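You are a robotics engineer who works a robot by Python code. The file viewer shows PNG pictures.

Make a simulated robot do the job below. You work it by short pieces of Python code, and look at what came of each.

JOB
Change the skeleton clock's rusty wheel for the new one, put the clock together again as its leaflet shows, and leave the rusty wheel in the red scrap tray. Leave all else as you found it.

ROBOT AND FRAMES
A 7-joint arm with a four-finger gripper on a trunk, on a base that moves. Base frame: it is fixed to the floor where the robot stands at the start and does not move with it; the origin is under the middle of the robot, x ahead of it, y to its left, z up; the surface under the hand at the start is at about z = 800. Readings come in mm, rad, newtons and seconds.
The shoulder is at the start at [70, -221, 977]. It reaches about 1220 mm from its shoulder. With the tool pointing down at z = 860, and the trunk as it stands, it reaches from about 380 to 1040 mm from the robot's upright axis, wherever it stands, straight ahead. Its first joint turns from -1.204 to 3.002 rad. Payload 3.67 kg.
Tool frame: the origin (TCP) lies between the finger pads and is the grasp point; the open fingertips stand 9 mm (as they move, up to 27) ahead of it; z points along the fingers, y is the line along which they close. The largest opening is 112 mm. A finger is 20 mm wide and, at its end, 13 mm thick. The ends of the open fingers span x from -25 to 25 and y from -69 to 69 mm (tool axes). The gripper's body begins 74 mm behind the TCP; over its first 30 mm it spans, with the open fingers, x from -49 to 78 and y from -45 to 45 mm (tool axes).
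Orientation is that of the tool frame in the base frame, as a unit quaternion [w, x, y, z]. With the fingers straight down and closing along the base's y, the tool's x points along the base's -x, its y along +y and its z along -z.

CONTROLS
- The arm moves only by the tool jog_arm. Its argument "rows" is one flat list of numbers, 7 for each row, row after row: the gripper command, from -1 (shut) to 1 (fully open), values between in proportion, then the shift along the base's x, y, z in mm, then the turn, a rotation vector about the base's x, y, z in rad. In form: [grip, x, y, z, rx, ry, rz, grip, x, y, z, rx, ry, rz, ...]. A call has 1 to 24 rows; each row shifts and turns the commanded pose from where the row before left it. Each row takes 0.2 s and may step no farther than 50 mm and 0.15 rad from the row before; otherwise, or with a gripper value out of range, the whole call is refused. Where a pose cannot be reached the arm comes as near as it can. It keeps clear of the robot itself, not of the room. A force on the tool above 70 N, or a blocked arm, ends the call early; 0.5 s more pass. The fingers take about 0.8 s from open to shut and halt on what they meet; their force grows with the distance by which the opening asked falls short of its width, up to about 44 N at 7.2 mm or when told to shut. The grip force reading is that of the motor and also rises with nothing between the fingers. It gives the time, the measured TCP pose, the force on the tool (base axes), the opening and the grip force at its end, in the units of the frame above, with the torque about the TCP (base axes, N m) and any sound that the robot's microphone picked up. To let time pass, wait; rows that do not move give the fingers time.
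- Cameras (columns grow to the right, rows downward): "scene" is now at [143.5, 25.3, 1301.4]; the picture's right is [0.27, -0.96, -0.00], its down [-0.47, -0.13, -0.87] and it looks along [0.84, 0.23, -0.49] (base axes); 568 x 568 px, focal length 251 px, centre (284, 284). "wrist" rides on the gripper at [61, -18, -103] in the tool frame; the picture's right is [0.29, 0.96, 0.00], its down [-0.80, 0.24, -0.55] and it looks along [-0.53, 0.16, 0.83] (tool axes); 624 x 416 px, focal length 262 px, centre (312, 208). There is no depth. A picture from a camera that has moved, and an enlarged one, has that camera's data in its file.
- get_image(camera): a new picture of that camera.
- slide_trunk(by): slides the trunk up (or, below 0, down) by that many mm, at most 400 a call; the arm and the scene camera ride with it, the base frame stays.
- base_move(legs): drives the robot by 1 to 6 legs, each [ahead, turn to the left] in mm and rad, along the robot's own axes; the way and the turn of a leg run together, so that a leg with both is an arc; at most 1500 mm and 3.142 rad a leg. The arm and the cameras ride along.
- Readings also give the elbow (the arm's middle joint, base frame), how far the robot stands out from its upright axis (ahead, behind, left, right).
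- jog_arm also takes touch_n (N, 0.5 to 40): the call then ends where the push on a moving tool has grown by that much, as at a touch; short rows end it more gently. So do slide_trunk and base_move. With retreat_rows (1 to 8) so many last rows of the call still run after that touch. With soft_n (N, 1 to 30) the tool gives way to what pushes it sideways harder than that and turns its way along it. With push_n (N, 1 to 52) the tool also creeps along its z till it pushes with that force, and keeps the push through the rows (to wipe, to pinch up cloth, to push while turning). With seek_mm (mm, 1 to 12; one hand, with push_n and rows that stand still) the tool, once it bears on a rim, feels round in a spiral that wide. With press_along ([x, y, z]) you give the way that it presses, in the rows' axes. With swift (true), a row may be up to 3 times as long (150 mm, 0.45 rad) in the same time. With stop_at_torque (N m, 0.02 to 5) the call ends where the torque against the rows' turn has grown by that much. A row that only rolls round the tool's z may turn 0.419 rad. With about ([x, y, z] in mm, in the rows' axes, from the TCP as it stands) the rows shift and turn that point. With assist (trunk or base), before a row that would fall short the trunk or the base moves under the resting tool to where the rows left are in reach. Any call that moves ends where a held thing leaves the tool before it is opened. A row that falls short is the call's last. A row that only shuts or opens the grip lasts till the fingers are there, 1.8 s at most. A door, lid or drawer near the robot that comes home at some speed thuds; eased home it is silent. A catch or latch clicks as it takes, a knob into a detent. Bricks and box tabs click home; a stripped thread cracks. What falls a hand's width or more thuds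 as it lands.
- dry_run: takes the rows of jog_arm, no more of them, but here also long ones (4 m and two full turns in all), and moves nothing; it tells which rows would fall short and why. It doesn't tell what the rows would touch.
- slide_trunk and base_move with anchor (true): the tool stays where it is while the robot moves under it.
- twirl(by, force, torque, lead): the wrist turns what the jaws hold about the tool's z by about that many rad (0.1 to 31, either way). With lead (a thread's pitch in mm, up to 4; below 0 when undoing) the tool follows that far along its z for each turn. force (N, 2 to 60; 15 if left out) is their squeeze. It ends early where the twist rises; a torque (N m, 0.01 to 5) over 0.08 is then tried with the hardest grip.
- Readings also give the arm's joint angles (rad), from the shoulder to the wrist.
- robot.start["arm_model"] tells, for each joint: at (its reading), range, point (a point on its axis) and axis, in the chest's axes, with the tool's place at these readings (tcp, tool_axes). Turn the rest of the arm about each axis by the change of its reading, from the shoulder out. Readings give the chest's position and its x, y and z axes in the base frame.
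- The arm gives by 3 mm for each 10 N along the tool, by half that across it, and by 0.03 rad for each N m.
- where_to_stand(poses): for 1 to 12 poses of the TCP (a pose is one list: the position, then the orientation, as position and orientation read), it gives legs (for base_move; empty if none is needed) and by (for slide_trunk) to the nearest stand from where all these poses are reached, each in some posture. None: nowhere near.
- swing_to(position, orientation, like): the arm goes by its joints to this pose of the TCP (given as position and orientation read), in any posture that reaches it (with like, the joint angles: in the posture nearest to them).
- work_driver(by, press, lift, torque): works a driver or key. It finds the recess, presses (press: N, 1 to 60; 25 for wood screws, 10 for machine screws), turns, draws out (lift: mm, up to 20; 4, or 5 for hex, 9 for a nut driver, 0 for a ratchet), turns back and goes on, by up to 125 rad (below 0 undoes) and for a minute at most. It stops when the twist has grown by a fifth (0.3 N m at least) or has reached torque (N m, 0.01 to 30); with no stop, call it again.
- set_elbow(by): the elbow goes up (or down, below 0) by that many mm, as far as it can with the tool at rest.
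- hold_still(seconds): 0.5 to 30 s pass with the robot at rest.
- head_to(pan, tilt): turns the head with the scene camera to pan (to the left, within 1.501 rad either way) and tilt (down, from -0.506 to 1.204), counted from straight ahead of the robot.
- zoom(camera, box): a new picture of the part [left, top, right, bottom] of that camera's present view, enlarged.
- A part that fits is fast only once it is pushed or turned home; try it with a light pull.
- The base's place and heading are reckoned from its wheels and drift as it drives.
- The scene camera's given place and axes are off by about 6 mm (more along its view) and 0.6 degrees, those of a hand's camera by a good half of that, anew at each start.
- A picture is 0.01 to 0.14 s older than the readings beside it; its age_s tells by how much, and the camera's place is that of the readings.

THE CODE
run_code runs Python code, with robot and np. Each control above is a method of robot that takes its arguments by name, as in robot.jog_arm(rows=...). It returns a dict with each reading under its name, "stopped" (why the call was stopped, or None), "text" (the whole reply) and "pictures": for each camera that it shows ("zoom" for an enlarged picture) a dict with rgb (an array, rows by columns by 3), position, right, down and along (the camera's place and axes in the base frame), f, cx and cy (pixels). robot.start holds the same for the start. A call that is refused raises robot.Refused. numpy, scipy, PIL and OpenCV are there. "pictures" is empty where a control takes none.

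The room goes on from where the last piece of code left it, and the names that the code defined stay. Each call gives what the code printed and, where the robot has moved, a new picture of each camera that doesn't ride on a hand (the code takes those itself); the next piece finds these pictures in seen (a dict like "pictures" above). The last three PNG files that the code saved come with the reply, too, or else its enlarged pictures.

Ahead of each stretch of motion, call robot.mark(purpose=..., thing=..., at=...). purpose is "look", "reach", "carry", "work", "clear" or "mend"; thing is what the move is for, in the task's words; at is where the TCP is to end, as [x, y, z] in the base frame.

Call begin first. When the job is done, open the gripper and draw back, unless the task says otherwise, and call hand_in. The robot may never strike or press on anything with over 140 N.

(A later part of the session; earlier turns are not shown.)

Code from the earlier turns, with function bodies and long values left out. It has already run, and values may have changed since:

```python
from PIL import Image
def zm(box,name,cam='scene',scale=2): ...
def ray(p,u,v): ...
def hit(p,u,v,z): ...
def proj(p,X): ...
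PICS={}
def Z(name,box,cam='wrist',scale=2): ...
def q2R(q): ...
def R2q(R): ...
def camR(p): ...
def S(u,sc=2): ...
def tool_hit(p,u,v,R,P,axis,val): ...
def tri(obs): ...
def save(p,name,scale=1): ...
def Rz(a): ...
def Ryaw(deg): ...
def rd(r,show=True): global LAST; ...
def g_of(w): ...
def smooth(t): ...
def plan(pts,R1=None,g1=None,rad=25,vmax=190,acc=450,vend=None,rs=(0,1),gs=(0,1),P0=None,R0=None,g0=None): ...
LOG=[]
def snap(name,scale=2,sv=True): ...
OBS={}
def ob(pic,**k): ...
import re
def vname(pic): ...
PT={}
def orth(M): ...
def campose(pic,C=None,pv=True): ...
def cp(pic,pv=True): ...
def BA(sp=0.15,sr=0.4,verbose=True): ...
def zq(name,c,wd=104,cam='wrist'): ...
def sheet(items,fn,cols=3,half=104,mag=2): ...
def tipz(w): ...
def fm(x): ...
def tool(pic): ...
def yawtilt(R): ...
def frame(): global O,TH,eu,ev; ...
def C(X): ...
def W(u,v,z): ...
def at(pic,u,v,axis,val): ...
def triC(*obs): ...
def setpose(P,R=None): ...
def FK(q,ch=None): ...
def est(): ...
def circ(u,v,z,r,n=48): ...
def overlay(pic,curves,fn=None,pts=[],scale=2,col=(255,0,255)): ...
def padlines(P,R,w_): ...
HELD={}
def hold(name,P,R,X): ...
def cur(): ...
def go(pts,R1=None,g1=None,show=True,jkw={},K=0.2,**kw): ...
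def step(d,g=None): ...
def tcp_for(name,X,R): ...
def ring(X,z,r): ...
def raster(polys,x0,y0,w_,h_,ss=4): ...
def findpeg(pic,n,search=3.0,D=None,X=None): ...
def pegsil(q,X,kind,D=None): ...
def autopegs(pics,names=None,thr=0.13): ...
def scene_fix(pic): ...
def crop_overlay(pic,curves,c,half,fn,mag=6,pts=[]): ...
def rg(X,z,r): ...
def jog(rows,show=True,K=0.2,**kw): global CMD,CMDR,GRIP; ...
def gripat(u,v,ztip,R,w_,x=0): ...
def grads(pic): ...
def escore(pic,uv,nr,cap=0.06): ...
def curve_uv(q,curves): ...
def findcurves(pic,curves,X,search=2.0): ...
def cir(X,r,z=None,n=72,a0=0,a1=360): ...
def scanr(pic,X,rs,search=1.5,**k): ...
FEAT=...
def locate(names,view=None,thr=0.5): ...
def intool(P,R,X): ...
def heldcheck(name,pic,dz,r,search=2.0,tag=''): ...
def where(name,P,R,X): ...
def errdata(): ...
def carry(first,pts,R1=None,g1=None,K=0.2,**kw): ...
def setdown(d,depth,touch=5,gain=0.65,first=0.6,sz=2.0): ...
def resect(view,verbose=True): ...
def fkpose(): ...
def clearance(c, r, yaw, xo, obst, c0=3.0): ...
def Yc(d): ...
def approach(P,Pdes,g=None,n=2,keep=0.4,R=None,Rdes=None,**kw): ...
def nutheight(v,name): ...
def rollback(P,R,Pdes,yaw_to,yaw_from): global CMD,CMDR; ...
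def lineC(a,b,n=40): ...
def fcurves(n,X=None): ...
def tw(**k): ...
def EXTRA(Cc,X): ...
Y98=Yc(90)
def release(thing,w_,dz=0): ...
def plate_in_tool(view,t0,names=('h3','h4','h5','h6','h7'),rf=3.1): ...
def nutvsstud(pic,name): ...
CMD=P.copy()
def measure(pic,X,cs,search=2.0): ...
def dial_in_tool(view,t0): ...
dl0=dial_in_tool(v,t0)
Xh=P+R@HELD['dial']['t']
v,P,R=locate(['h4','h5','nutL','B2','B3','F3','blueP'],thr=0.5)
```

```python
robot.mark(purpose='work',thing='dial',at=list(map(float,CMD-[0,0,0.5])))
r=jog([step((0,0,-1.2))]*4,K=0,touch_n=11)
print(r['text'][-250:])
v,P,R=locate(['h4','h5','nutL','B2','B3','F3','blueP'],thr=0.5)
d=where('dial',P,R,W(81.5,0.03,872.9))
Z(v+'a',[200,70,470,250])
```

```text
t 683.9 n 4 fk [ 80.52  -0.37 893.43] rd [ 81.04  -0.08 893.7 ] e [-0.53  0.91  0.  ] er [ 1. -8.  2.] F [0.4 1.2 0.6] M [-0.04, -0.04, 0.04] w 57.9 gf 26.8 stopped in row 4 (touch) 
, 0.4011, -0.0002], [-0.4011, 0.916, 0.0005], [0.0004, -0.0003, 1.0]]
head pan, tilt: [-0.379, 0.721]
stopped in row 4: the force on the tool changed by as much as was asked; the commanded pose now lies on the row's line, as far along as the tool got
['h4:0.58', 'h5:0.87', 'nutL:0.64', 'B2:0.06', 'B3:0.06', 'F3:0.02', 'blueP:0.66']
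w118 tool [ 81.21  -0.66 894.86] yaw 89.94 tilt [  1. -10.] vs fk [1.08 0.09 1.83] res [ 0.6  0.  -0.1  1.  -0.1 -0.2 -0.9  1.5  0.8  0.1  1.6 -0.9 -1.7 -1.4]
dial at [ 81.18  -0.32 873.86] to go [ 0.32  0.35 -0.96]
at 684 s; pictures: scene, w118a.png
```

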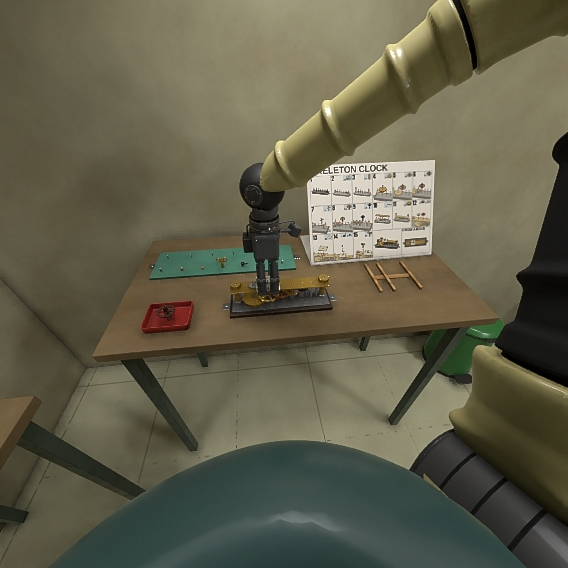

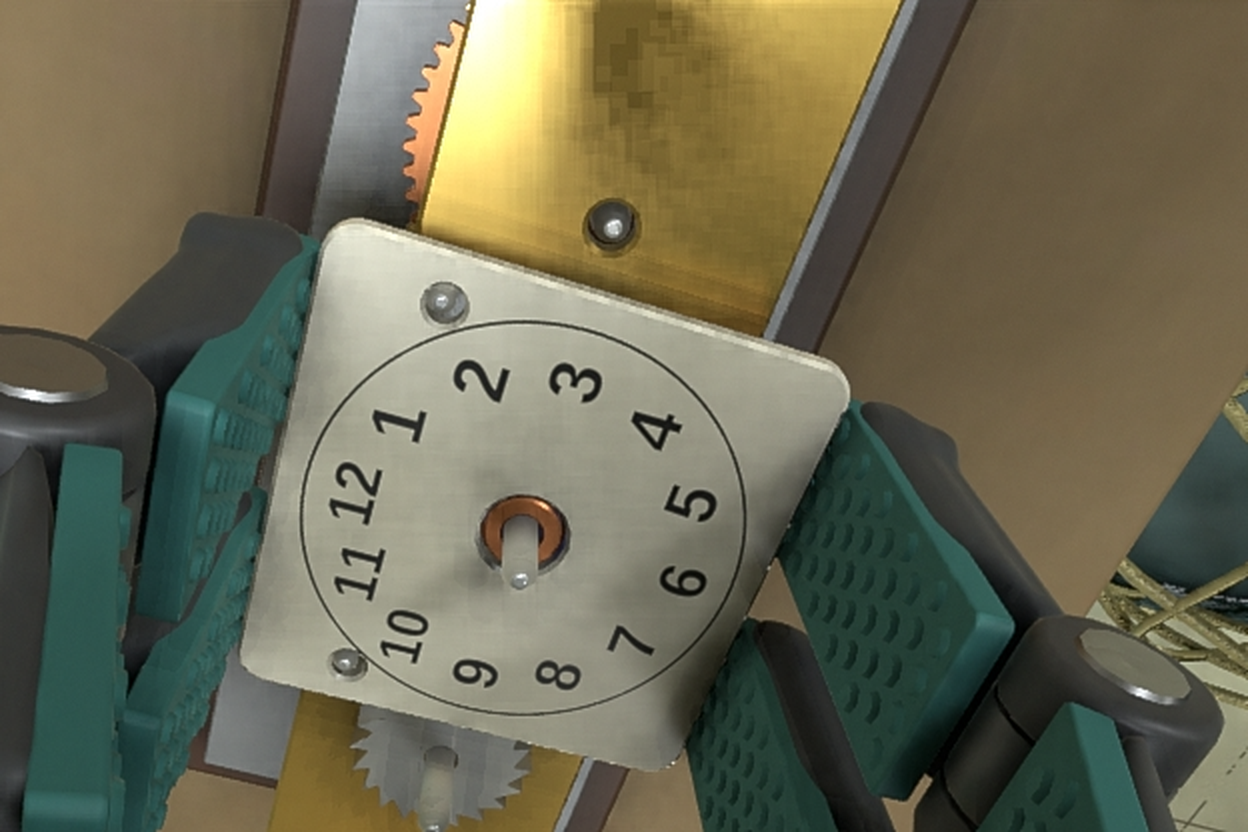

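```python
print([k for k in PICS if re.match(r'[ws](1[6-9]|2[0-2])(\D|$)',k)])
for vv in ('w19','w20','w117','w118'):
    if vv in PICS:
        rr=PICS[vv]['read']; Pf,Rf,_=FK(rr['joint angles'],rr); P_,R_=tool(vv)
        print(vv,'fk',C(Pf),'rd',C(rr['position']),'vis',C(P_),'tilt',yawtilt(R_)[1].round(0),rr['grip_width'],rr['joint angles'],[p for p in OBS if vname(p)==vv])
def ringz(pic,t0):
    view=vname(pic); P,R=tool(view); best=[]
    for z in np.arange(19,23,0.1):
        X=P+R@np.array([t0[0]+(z-t0[2])*(-0.49),t0[1]+(z-t0[2])*0.145,z])
        cs=[X+(np.outer(r_*np.cos(a_),R[:,0])+np.outer(r_*np.sin(a_),R[:,1])) for r_ in (25.15,25.5) for a_ in [np.linspace(0,2*np.pi,160,endpoint=False)]]
        a=findcurves(pic,cs,X,0.8); best.append((round(a[1],3),round(z,1),a[2].round(2)))
    return sorted(best,key=lambda a:-a[0])[:3]
print(ringz('w20a',np.array([0.15,-0.16,20.11]))); print(ringz('w118a',np.array([-0.03,-0.13,21.0])))
```

```text
['w16', 'w16h4', 'w16h5', 'w16ring', 'w16F5', 'w16a', 'w17', 'w17B4', 'w17B3', 'w17a', 'w18', 'w18B5', 'w18B4', 'w18B3', 'w18a', 'w19', 'w19h4', 'w19h5', 'w19ring', 'w19a', 's19a', 'w20', 'w20h4', 'w20h5', 'w20ring', 'w20a', 'w21', 'w21a', 'w22', 'w22a', 's22a', 's22b', 's22c', 's22d']
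w19 fk [ 79.96  -2.21 894.78] rd [ 80.68  -0.43 893.7 ] vis [ 81.1   -1.49 893.59] tilt [ 2. -1.] 69.2 [2.794, 0.272, 0.29, 2.171, -0.513, -0.761, -0.728] ['w19h4', 'w19h5', 'w19ring']
w20 fk [ 80.87  -0.54 894.71] rd [ 80.48  -1.1  893.4 ] vis [ 81.34  -0.19 892.98] tilt [ 2. -1.] 57.6 [2.793, 0.272, 0.288, 2.168, -0.513, -0.763, -0.73] ['w20h4', 'w20h5', 'w20ring']
w117 fk [ 81.15   0.1  893.96] rd [ 81.93   0.5  893.2 ] vis [ 82.01  -0.44 894.75] tilt [ 3. -3.] 57.9 [2.704, 0.482, 0.457, 2.171, -0.799, -0.904, -0.468] ['w117h4', 'w117h5', 'w117nutL', 'w117B2', 'w117B3', 'w117F3', 'w117blueP']
w118 fk [ 79.94  -1.48 892.96] rd [ 81.04  -0.08 893.7 ] vis [ 81.21  -0.66 894.86] tilt [  1. -10.] 57.9 [2.705, 0.476, 0.457, 2.175, -0.801, -0.899, -0.466] ['w118h4', 'w118h5', 'w118nutL', 'w118B2', 'w118B3', 'w118F3', 'w118blueP']
[(0.787, np.float64(20.0), array([0.06, 0.23])), (0.786, np.float64(20.1), array([0.06, 0.26])), (0.782, np.float64(19.9), array([0.06, 0.23]))]
[(0.789, np.float64(21.2), array([ 0.06, -0.03])), (0.788, np.float64(21.1), array([ 0.06, -0.03])), (0.785, np.float64(21.3), array([0.06, 0.  ]))]
at 684 s; pictures: none, as the robot has not moved
```

```python
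p19=PICS['s19a']; print({k:p19[k] for k in p19 if k not in('rgb','read')})
sc=robot.get_image(camera='scene')['pictures']['scene']
def boxof(p,full):
    k=p['f']/full['f']; h,w_=np.asarray(p['rgb']).shape[:2]; l=full['cx']-p['cx']/k; t=full['cy']-p['cy']/k; return [l,t,l+w_/k,t+h/k]
b=boxof(p19,sc); print(b)
Z('s118a',b,'scene',2); save(p19,'b.png',2)
ims=[]
for n in ('R','L','c'):
    X=P+R@dl0[n]; pp=zq(v+'z'+n,proj(cp(v),X),wd=104); u_,v_=proj(cp(v+'z'+n),X)
    ims.append(Image.fromarray(np.asarray(pp['rgb']).astype(np.uint8)).transform((500,500),Image.EXTENT,(u_-70,v_-70,u_+70,v_+70),Image.BICUBIC))
P20,R20=tool('w20'); k=PICS[v+'zR']['f']/PICS['w20a']['f']
for n in ('R','L','c'):
    X=P20+R20@(dl0[n]+[0.2,0,-0.95]); u_,v_=proj(cp('w20a'),X); hh=70/k
    ims.append(Image.fromarray(np.asarray(PICS['w20a']['rgb']).astype(np.uint8)).transform((500,500),Image.EXTENT,(u_-hh,v_-hh,u_+hh,v_+hh),Image.BICUBIC))
im=Image.new('RGB',(1500,1000))
for i,a in enumerate(ims): im.paste(a,(500*(i%3),500*(i//3)))
im.save('c.png')
```

```text
{'position': array([ 195.6,   35.4, 1282.4]), 'right': array([ 0.03, -1.  , -0.  ]), 'down': array([-0.66, -0.02, -0.75]), 'along': array([ 0.75,  0.03, -0.66]), 'f': 2227.7, 'cx': 408.2, 'cy': 284.0, 'age_s': 0.023}
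[238.00718229564126, 252.00107734434619, 302.0050276069489, 315.9989226556538]
at 684 s; pictures: s118a.png, b.png, c.png
```

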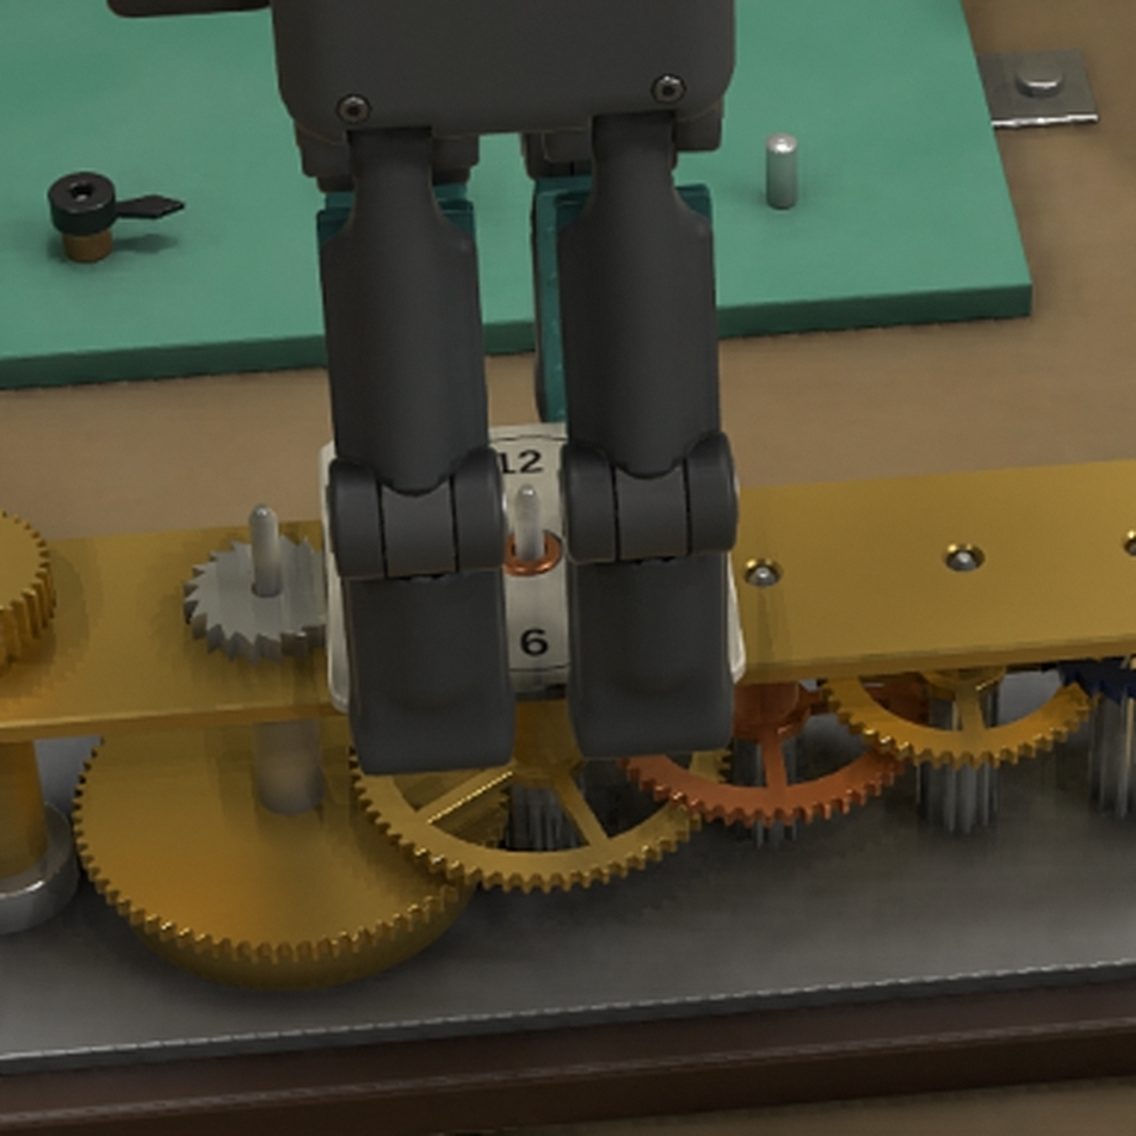

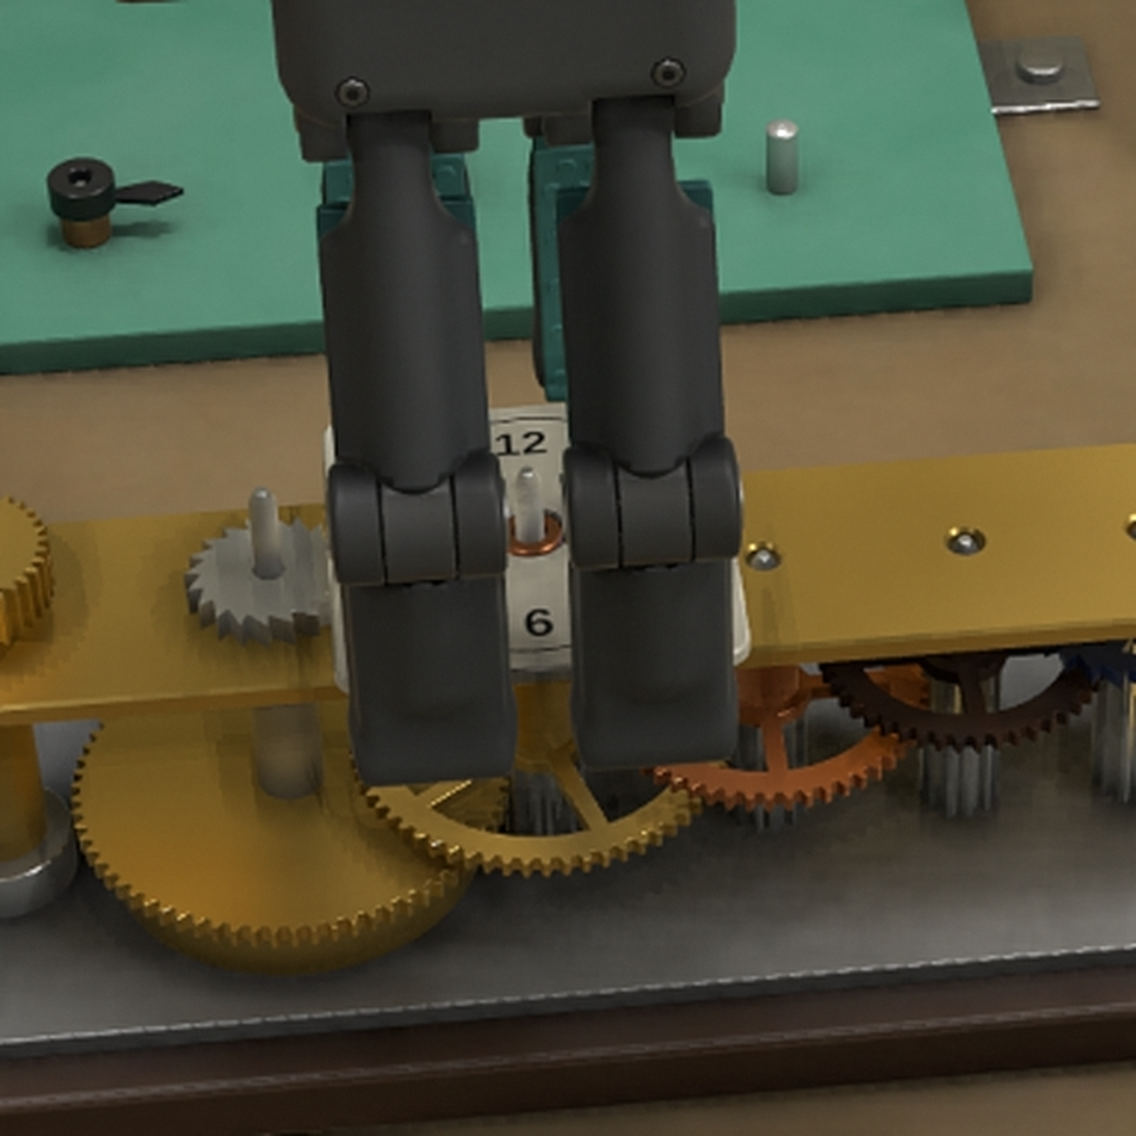

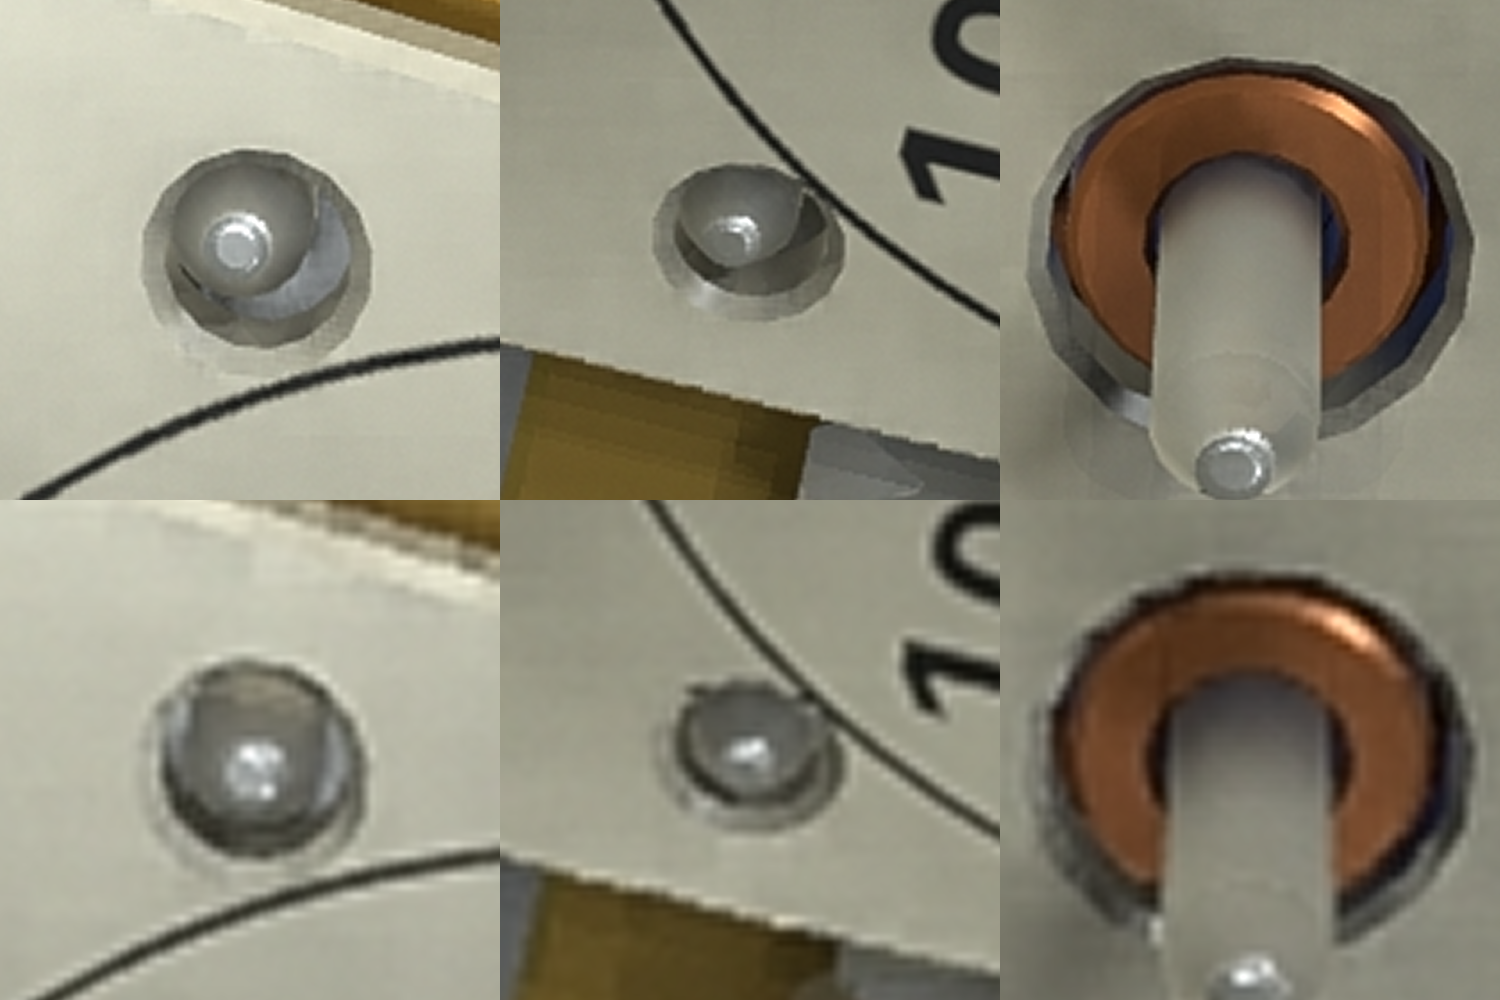

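```python
r=release('dial',68,dz=0.3)
v,P,R=locate(['h4','h5','nutL','B2','B3','F3','blueP'],thr=0.5)
Z(v+'a',[200,70,470,250]); os_=None
Tb=W(-5.48,170.26,842.1); c0=C(CMD); cT=C(Tb)
rows=[step((0,0,4)),step((0,0,10))]+plan([W(c0[0],c0[1],934),W(cT[0],cT[1],915),Tb+[0,0,11]],Y98,g_of(21),rad=[14,32],P0=CMD+[0,0,14],gs=(0.2,0.7),vend=200)
robot.mark(purpose='reach',thing='black hour hand',at=list(map(float,Tb)))
r=jog(rows)
v,P,R=locate(['F1','F2','F3','B2','B3','B4','B5','blueP','matFL'],thr=0.5)
PT['blackP']=np.r_[PT['F5'][:2],820.0]
zq(v+'a',proj(cp(v),PT['blackP']),wd=130)
print(scanr(v+'a',PT['blackP'],np.arange(5.4,6.5,0.1)), scanr(v+'a',PT['blackP'],np.arange(2,3,0.1)))
overlay(v+'a',[cir(PT['blackP'],5.9),cir(PT['blackP'],2.4)]+padlines(P,R,21),'a.png')
print(intool(P,R,PT['blackP']))
```

```text
t 684.4 n 1 fk [ 80.68   0.41 893.87] rd [ 81.25  -0.01 893.5 ] e [-0.37  1.69  0.13] er [ 2. -2.  2.] F [ 0.1 -0.5  0.3] M [0.01, 0.01, -0.01] w 67.7 gf 0.1  
['h4:0.56', 'h5:0.85', 'nutL:0.63', 'B2:0.06', 'B3 NO None', 'F3:0.02', 'blueP:0.65']
w119 tool [ 81.45  -0.64 894.57] yaw 89.95 tilt [ 2. -0.] vs fk [ 1.2  -1.39  0.48] res [ 0.5  0.1 -0.2  0.6 -0.   0.3 -0.2  0.7  1.1 -0.2 -0.3 -1.6]
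t 688.1 n 16 fk [ -4.73 169.86 851.83] rd [ -4.86 169.39 851.7 ] e [ 0.75 -0.4  -1.27] er [-3. -3. -3.] F [0.5 0.3 0.6] M [-0.01, 0.01, 0.0] w 20.4 gf 0.0  
['F1 NO None', 'F2 NO None', 'F3:0.02', 'B2 NO None', 'B3 NO 0.28', 'B4:0.02', 'B5 NO None', 'blueP:0.55', 'matFL NO 0.02']
w120 tool [ -3.97 170.39 851.96] yaw 89.91 tilt [-3. -2.] vs fk [0.49 0.15 0.13] res [-0.1 -0.2  0.3  0.9 -0.4 -0.9]
(5.9, 0.67, array([ 0.29, -0.42])) (2.3, 0.64, array([ 0.31, -0.39]))
[13.65  0.17 32.01]
at 688 s; pictures: scene, w119a.png, a.png
```

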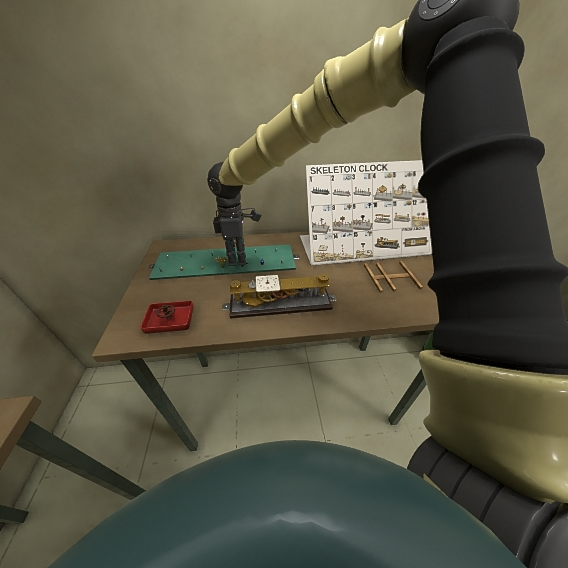

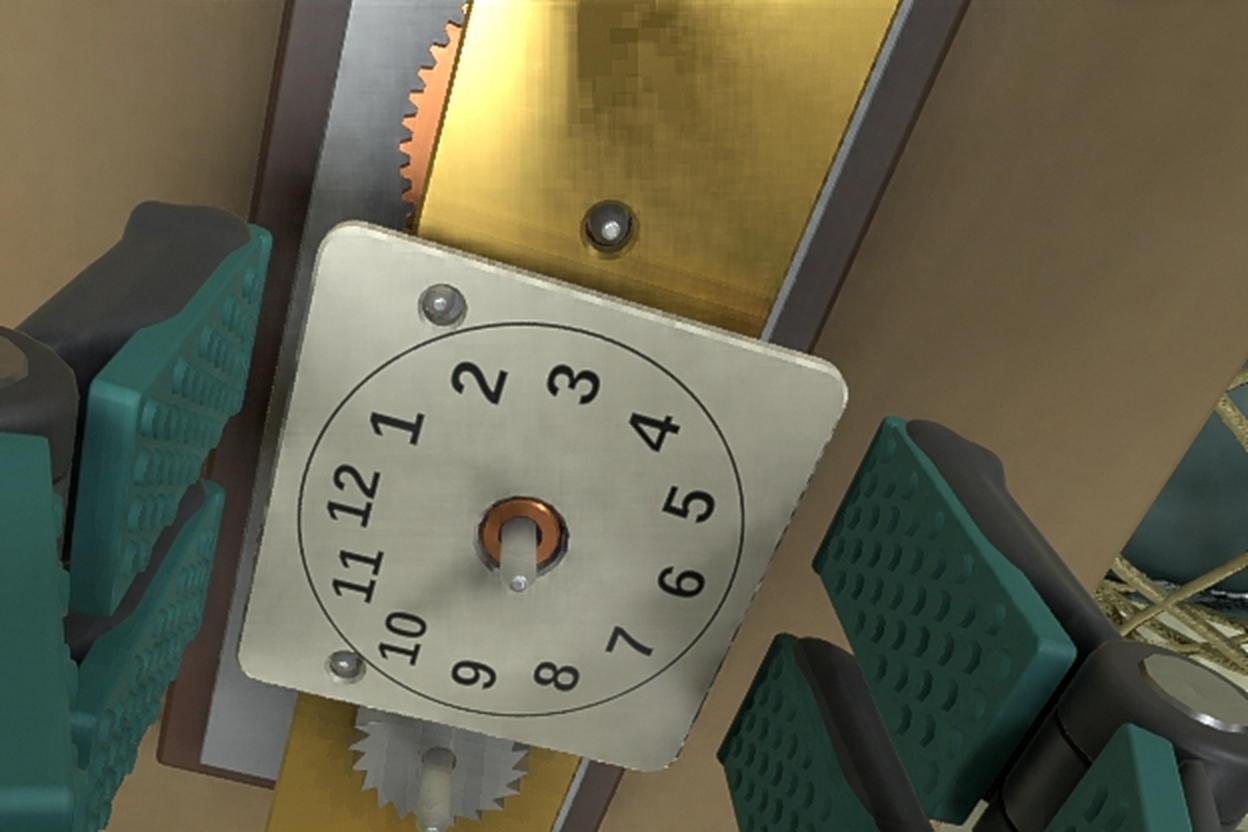

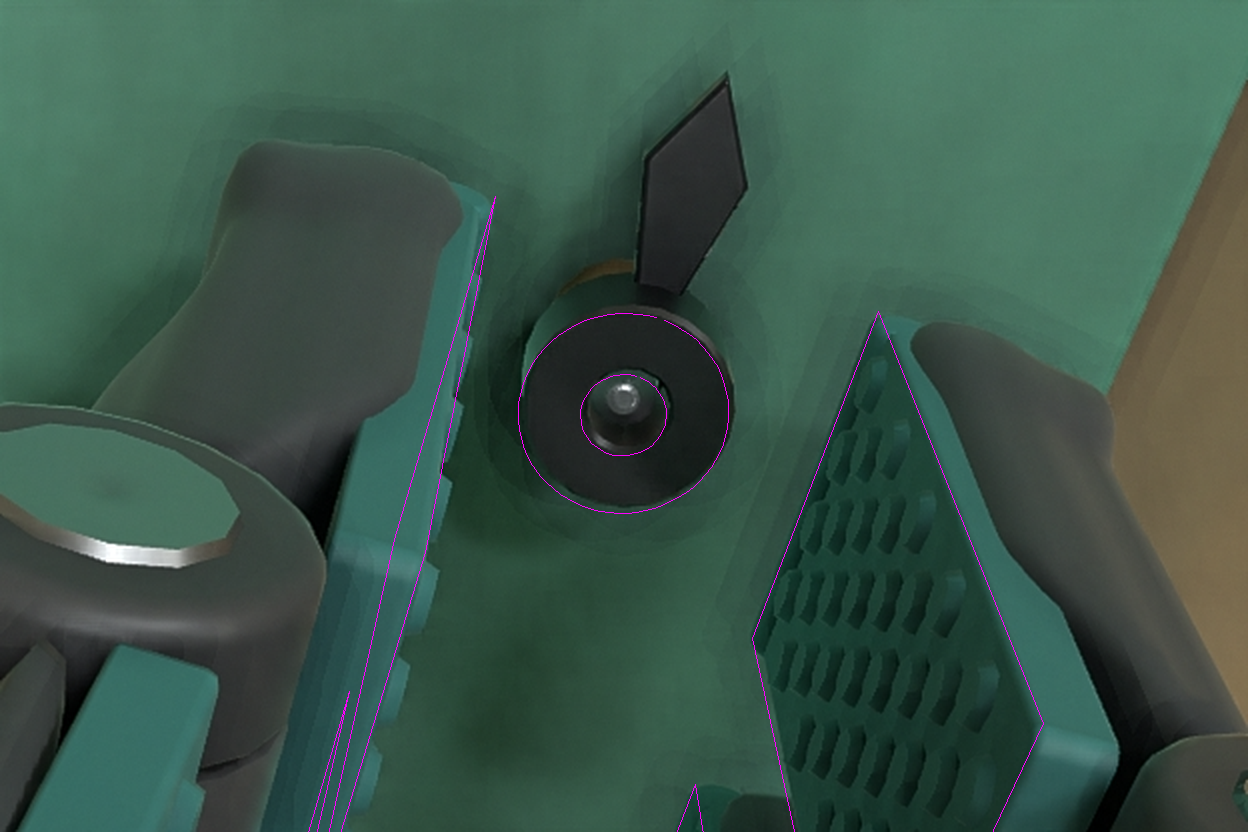

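```python
print([ (w_,round(tipz(w_),2)) for w_ in (3,12,21,28,40,58)])
for ch,kw,rr in LOG:
    t=rr['text']
    if 'sound' in t or 'pop' in t or 'click' in t or 'hear' in t:
        rows=np.array(ch); F=np.array(rr['wrist_force'])
        print(rr['time_s'],rows[:4,3].round(1),kw,C(rr['position']),F,[l for l in t.split('\n') if 'sound' in l or 'pop' in l or 'click' in l or 'hear' in l])
Xn,sc=measure(v+'a',PT['blackP'],[(5.9,0),(2.3,0)]); print(sc,C(Xn),intool(P,R,Xn))
print([k for k in PICS if re.match(r'w(9|1[0-8])(\D|$)',k)])
```

```text
[(3, np.float64(25.46)), (12, np.float64(26.35)), (21, np.float64(26.87)), (28, np.float64(27.03)), (40, np.float64(26.78)), (58, np.float64(25.19))]
12.5 [1.5 3.  4. ] {} [ 43.17  -1.02 928.2 ] [ 1.4  3.  -1.5] ['heard: pop']
26.3 [1.5 3.  5.  6. ] {} [ 82.97  13.39 926.6 ] [-0.5  0.6 -0.5] ['heard: pop']
41.7 [1.5 3.  5.  5. ] {} [ -6.58 170.06 846.  ] [-1.   0.4  0.1] ['heard: pop']
0.6562810303076557 [ 10.31 170.1  820.  ] [14.16  0.33 32.01]
['w9', 'w9a', 'w9h4', 'w9h5', 'w9nutL', 'w9blue', 'w9ring', 'w10', 'w10h4', 'w10h5', 'w10nutL', 'w10blue', 'w10ring', 'w10a', 'w11', 'w11h4', 'w11h5', 'w11ring', 'w11a', 'w12', 'w12F5', 'w12F7', 'w12B4', 'w12B5', 'w12B6', 'w12F4', 'w12a', 'w13', 'w13F5', 'w13F7', 'w14', 'w14F5', 'w14F7', 'w14a', 'w15', 'w15h4', 'w15h5', 'w15ring', 'w15F5', 'w15F6', 'w15a', 'w16', 'w16h4', 'w16h5', 'w16ring', 'w16F5', 'w16a', 'w17', 'w17B4', 'w17B3', 'w17a', 'w18', 'w18B5', 'w18B4', 'w18B3', 'w18a']
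at 688 s; pictures: none, as the robot has not moved
```

```python
PT['blackP']=Xn.copy(); FEAT['blackP']=[(5.9,0),(2.3,0)]
Tb=Xn-Y98@np.array([15.3,0,23.2])
r=approach(P,Tb,g_of(20),n=3,keep=0.5,R=R,Rdes=Y98)
v,P,R=locate(['F3','B4','blueP','blackP'],thr=0.5)
zq(v+'a',proj(cp(v),Xn),wd=130)
Xn2,sc=measure(v+'a',Xn,FEAT['blackP']); print(sc,C(Xn2),intool(P,R,Xn2))
overlay(v+'a',[cir(Xn2,5.9),cir(Xn2,2.3)]+padlines(P,R,20),'a.png')
```

```text
t 689.1 n 3 fk [ -6.03 170.   843.03] rd [ -5.75 169.53 843.3 ] e [-0.35  0.01 -0.62] er [1. 1. 3.] F [ 0.7 -0.7  1. ] M [0.04, 0.04, 0.05] w 20.4 gf 0.1  
['F3:0.02', 'B4:0.03', 'blueP NO 0.45', 'blackP:0.6']
w121 tool [ -5.54 170.62 843.46] yaw 90.24 tilt [3. 4.] vs fk [0.63 0.22 0.84] res [-0.  -0.5 -0.9  0.8  0.7 -0.6]
0.6128360994286159 [ 10.23 170.16 820.  ] [15.84  0.45 23.41]
at 689 s; pictures: scene, a.png
```

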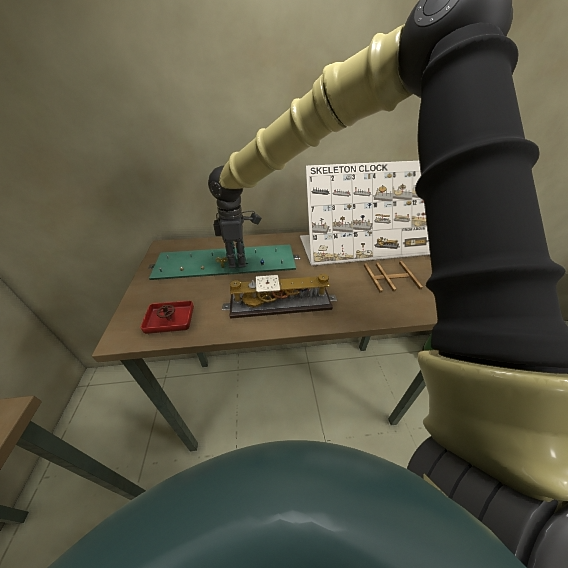

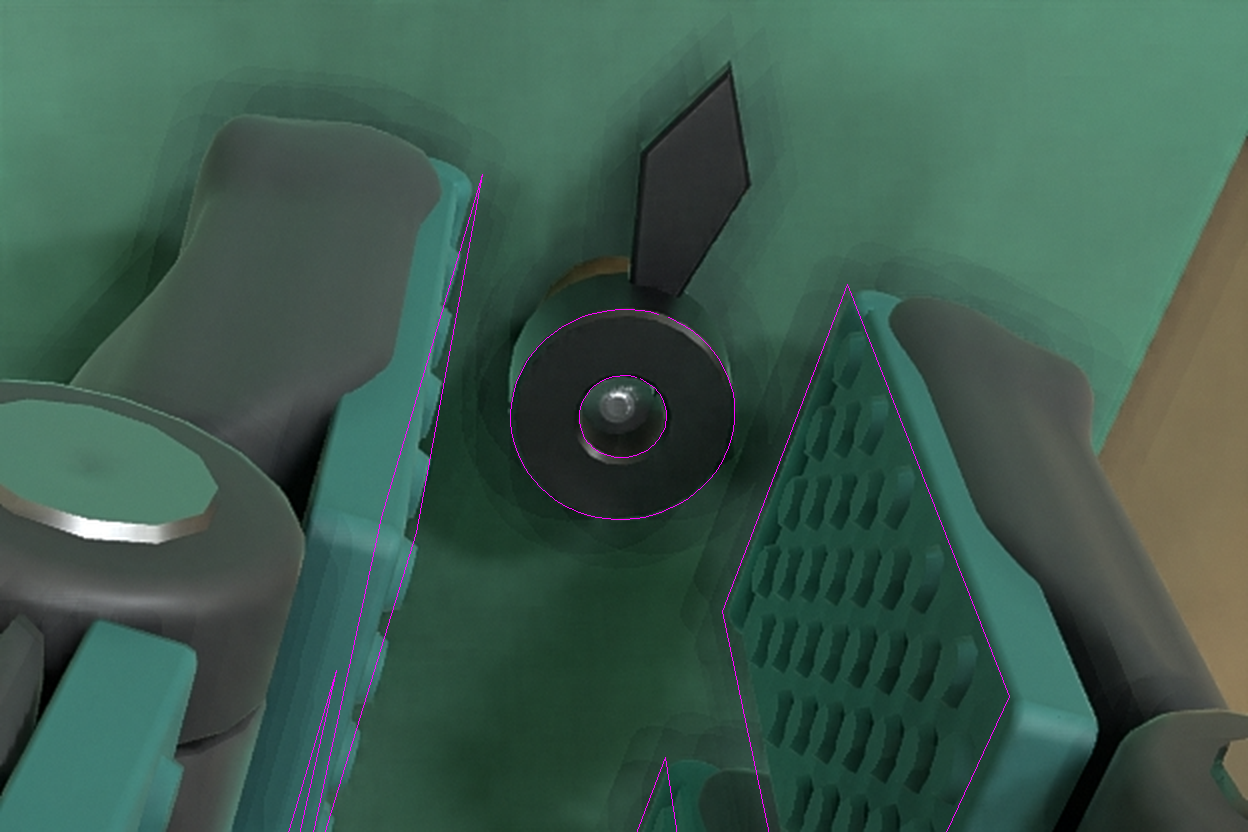

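```python
r=jog([step((0,-0.3,-0.3),g_of(15)),step((0,0,0),g_of(5))],K=0)
v,P,R=locate(['F3','B4','blueP'],thr=0.5)
zq(v+'a',proj(cp(v),Xn),wd=110)
Xn2,sc=measure(v+'a',Xn,FEAT['blackP']); print(sc,C(Xn2),intool(P,R,Xn2))
overlay(v+'a',[cir(Xn2,5.9),cir(Xn2,2.3)]+padlines(P,R,12),'a.png')
save(PICS['w16a'],'b.png',2)
```

```text
t 690.2 n 2 fk [ -6.36 169.31 842.68] rd [ -6.12 169.08 843.1 ] e [-0.69 -0.38 -0.67] er [-0.  1.  4.] F [-0.5  1.3  0.5] M [-0.02, -0.09, 0.02] w 11.9 gf 30.3  
['F3:0.02', 'B4:0.02', 'blueP NO 0.44']
w122 tool [ -6.01 170.05 842.91] yaw 90.28 tilt [2. 4.] vs fk [0.46 0.58 0.79] res [ 0.2 -0.2 -0.4  0. ]
0.5473704848591749 [  9.75 170.18 820.  ] [15.83 -0.14 22.86]
at 690 s; pictures: scene, a.png, b.png
```

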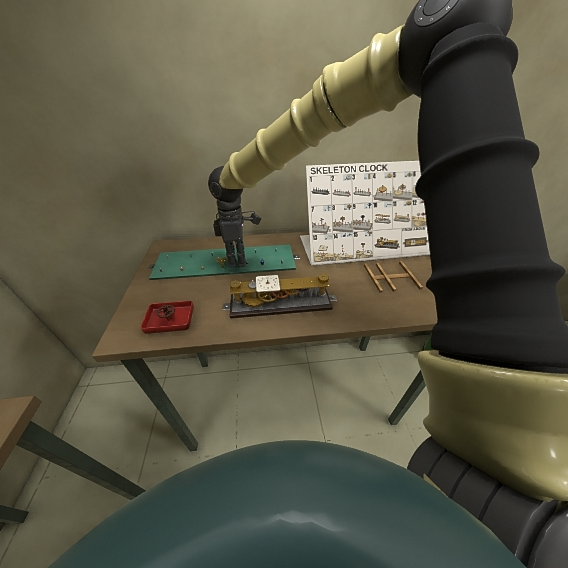

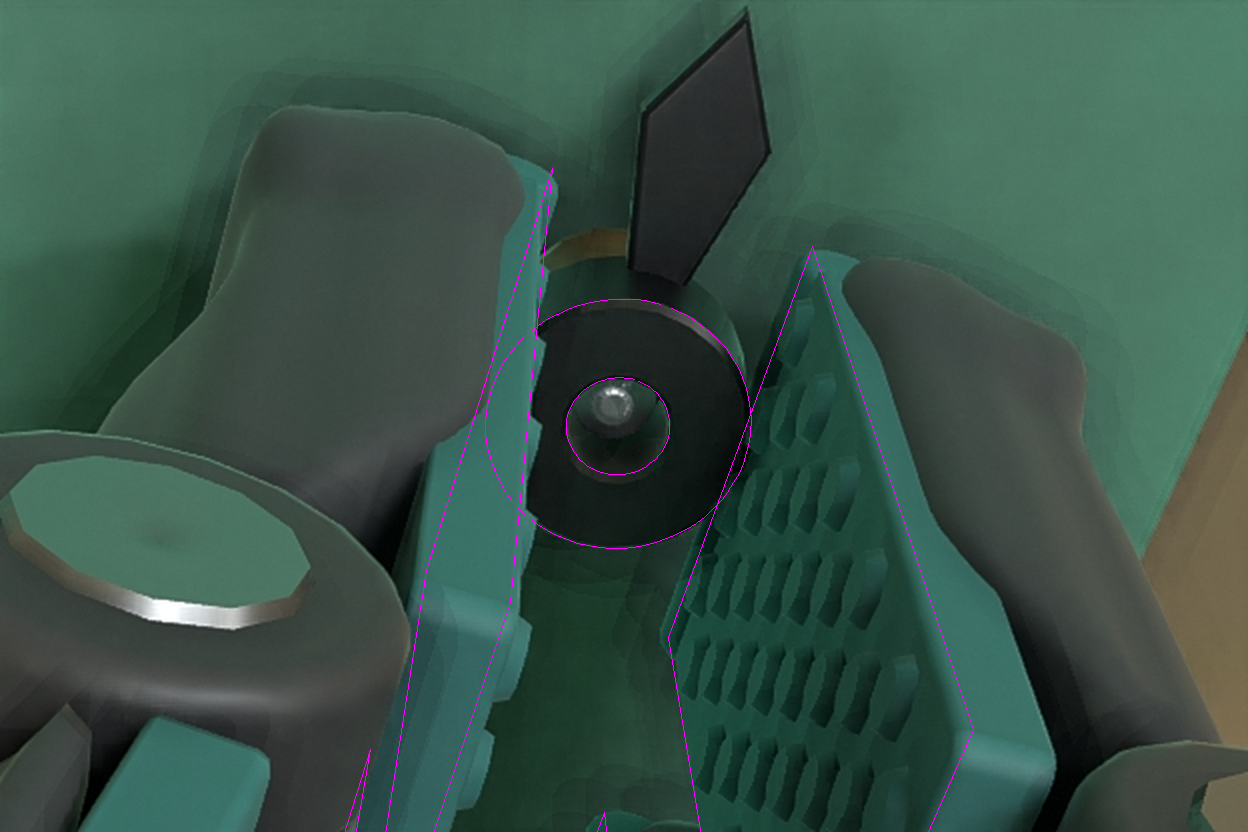

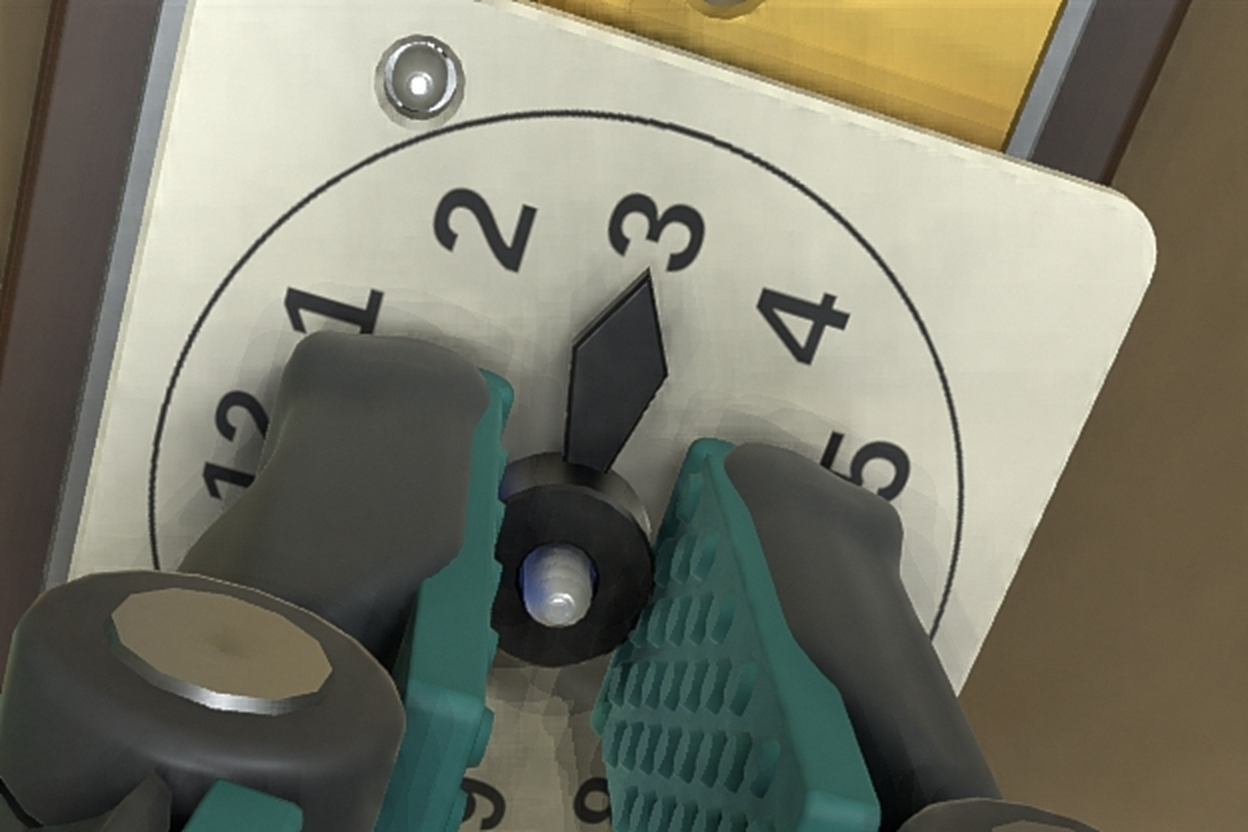

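```python
tip=at(v+'a',747,10,'z',815.5); hub=C(Xn2); print('pointer angle',np.degrees(np.arctan2(tip[1]-hub[1],tip[0]-hub[0])),np.hypot(*(tip-hub)[:2]), 'orig',np.degrees(np.arctan2(*(C(PT['blacktip'])-C(PT['cpin']))[[1,0]])))
HELD['black']=dict(t=np.array([15.7,-0.1,28.9]),P=P.copy(),R=R.copy()); Rb=Yc(90.2)
T=tcp_for('black',W(81.5,0.03,888.2),Rb); cT=C(T); c0=C(CMD)
robot.mark(purpose='carry',thing='black hour hand',at=list(map(float,tcp_for('black',W(81.5,0.03,873.7),Rb))))
r=carry([2,5,9],[W(c0[0],c0[1],918),W(cT[0],cT[1],938),T],Rb,rad=[30,14],vend=150)
v,P,R=locate(['h4','h5','nutL','B2','B3','F2','F3','F5','blueP','ring'],thr=0.5)
d=where('black',P,R,W(81.5,0.03,873.7))
Xh=P+R@(HELD['black']['t']-[0,0,5.6]); zq(v+'a',proj(cp(v),Xh),wd=150); heldcheck('black',v+'a',5.6,5.9)
overlay(v+'a',[cir(Xh,5.9),cir(PT['cpin'],1),cir(PT['dialR'],1),cir(PT['dialL'],1)],'a.png')
```

```text
pointer angle -0.14804089679222893 17.80158069653945 orig 0.08513455778411498
t 693.9 n 17 fk [ 66.04   0.54 917.34] rd [ 66.23   0.34 917.6 ] e [0.24 0.66 0.24] er [ 4.  7. -0.] F [-1.   0.6 -0.4] M [-0.01, 0.05, -0.01] w 11.9 gf 29.7  
['h4 NO 0.42', 'h5:0.89', 'nutL NO 0.15', 'B2:0.04', 'B3:0.05', 'F2:0.02', 'F3:0.02', 'F5:0.02', 'blueP:0.66', 'ring:0.58']
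w123 tool [ 66.36   0.17 917.9 ] yaw 90.27 tilt [4. 5.] vs fk [ 0.38 -0.49  0.96] res [ 1.2  2.5 -0.5  1.  -0.2  0.5  0.5 -0.4  1.  -0.4  2.   0.4 -4.  -1.2 -1.2 -3.5]
black at [ 81.93   0.23 888.93] to go [ -0.43  -0.2  -15.23]
black in tool [15.65 -0.04 28.9 ] was [15.7 -0.1 28.9] score 0.56
at 694 s; pictures: scene, a.png
```

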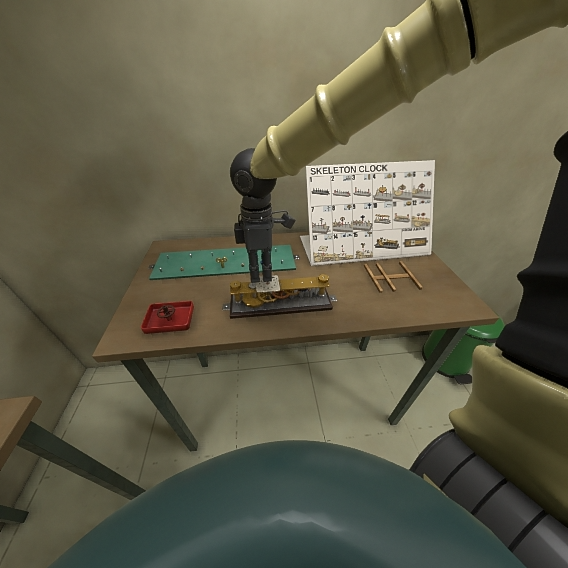

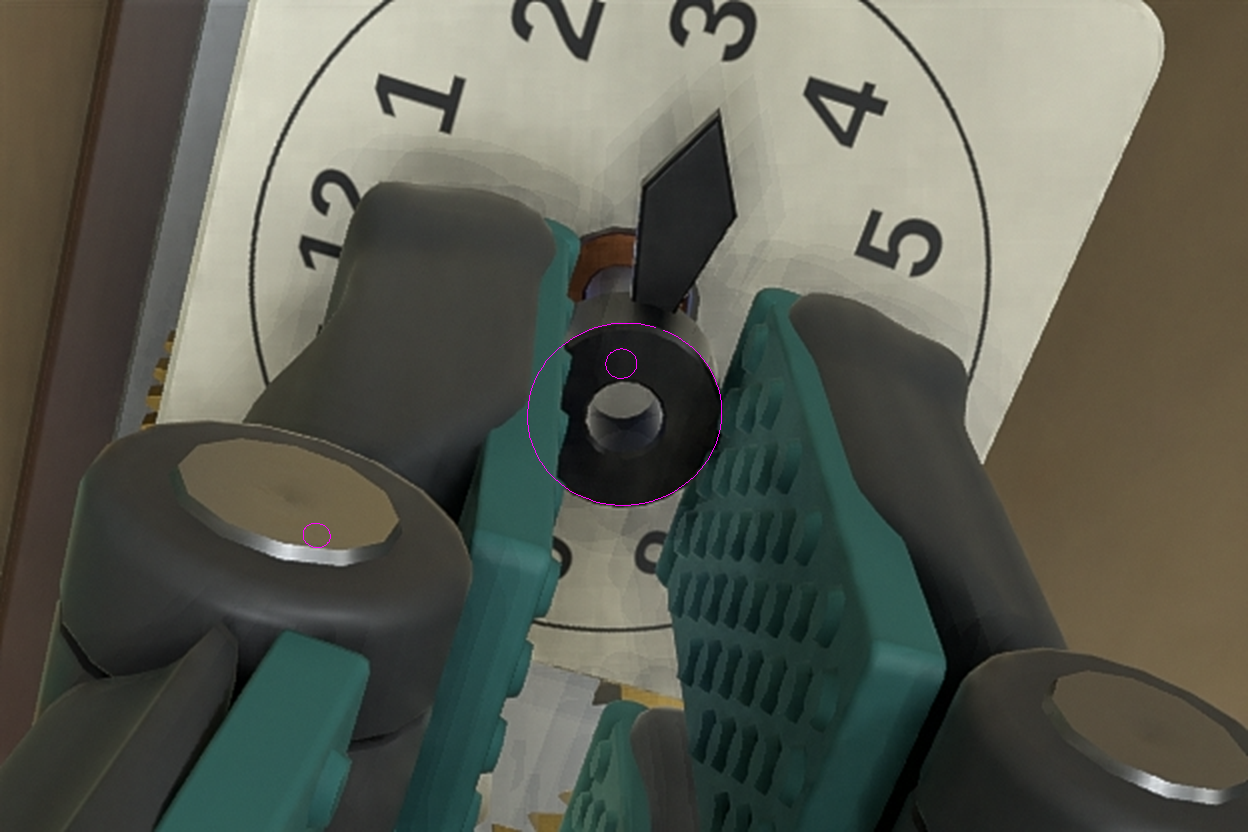

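```python
uvr=OBS.pop(v+'ring')['ring']; P,R=resect(v)
o,dd=ray(cp(v+'ring'),uvr[0]/2,uvr[1]/2); Yr=o+dd*(872.9-o[2])/dd[2]; print('ring now',C(Yr))
d=where('black',P,R,W(81.5,0.03,873.7))
rows=[step((d[0]*0.6,d[1]*0.6,-0.8))]+[step((0,0,-1.8))]*7+[step((0,0,-1.2))]*3
r=jog(rows,K=0,touch_n=5); print(r['text'][-200:])
v,P,R=locate(['h4','h5','B2','B3','F2','F3','F5','blueP'],thr=0.5)
d=where('black',P,R,W(81.5,0.03,873.7))
Xh=P+R@(HELD['black']['t']-[0,0,5.6]); zq(v+'a',proj(cp(v),Xh),wd=150); heldcheck('black',v+'a',5.6,5.9)
overlay(v+'a',[cir(Xh,5.9),cir(PT['cpin'],1),cir(PT['dialR'],1)],'a.png')
```

```text
w123 tool [ 66.21   0.12 918.21] yaw 90.24 tilt [3. 5.] vs fk [ 0.23 -0.53  1.27] res [ 0.1  1.1 -0.6  1.3 -0.2  0.6  0.7 -0.4  1.1 -0.6  2.1 -0.1 -3.8 -1.6]
ring now [ 80.86  -0.42 872.9 ]
black at [ 81.8    0.15 889.25] to go [ -0.3   -0.12 -15.55]
t 696.8 n 11 fk [ 66.4    0.35 903.22] rd [ 67.36  -0.23 903.3 ] e [0.73 0.42 0.  ] er [2. 4. 1.] F [-0.9 -0.4  0.3] M [-0.02, 0.0, 0.01] w 11.9 gf 30.4 stopped in row 11 (touch) {'heard': 'snap'}
 1.0]]
head pan, tilt: [-0.379, 0.721]
heard: snap
stopped in row 11: the force on the tool changed by as much as was asked; the commanded pose now lies on the row's line, as far along as the tool got
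['h4 NO 0.41', 'h5:0.85', 'B2:0.04', 'B3:0.05', 'F2:0.02', 'F3:0.02', 'F5:0.02', 'blueP:0.67']
w124 tool [ 66.06  -0.07 903.14] yaw 90.23 tilt [3. 4.] vs fk [ 0.49 -0.92  0.13] res [-0.4  1.  -0.8  0.8 -0.2  0.4  0.5 -0.3  0.8 -0.3  2.   0.  -1.2 -1.9]
black at [ 81.65  -0.01 874.18] to go [-0.15  0.04 -0.48]
black in tool [15.72 -0.04 28.9 ] was [15.7 -0.1 28.9] score 0.5
at 697 s; pictures: scene, a.png
```

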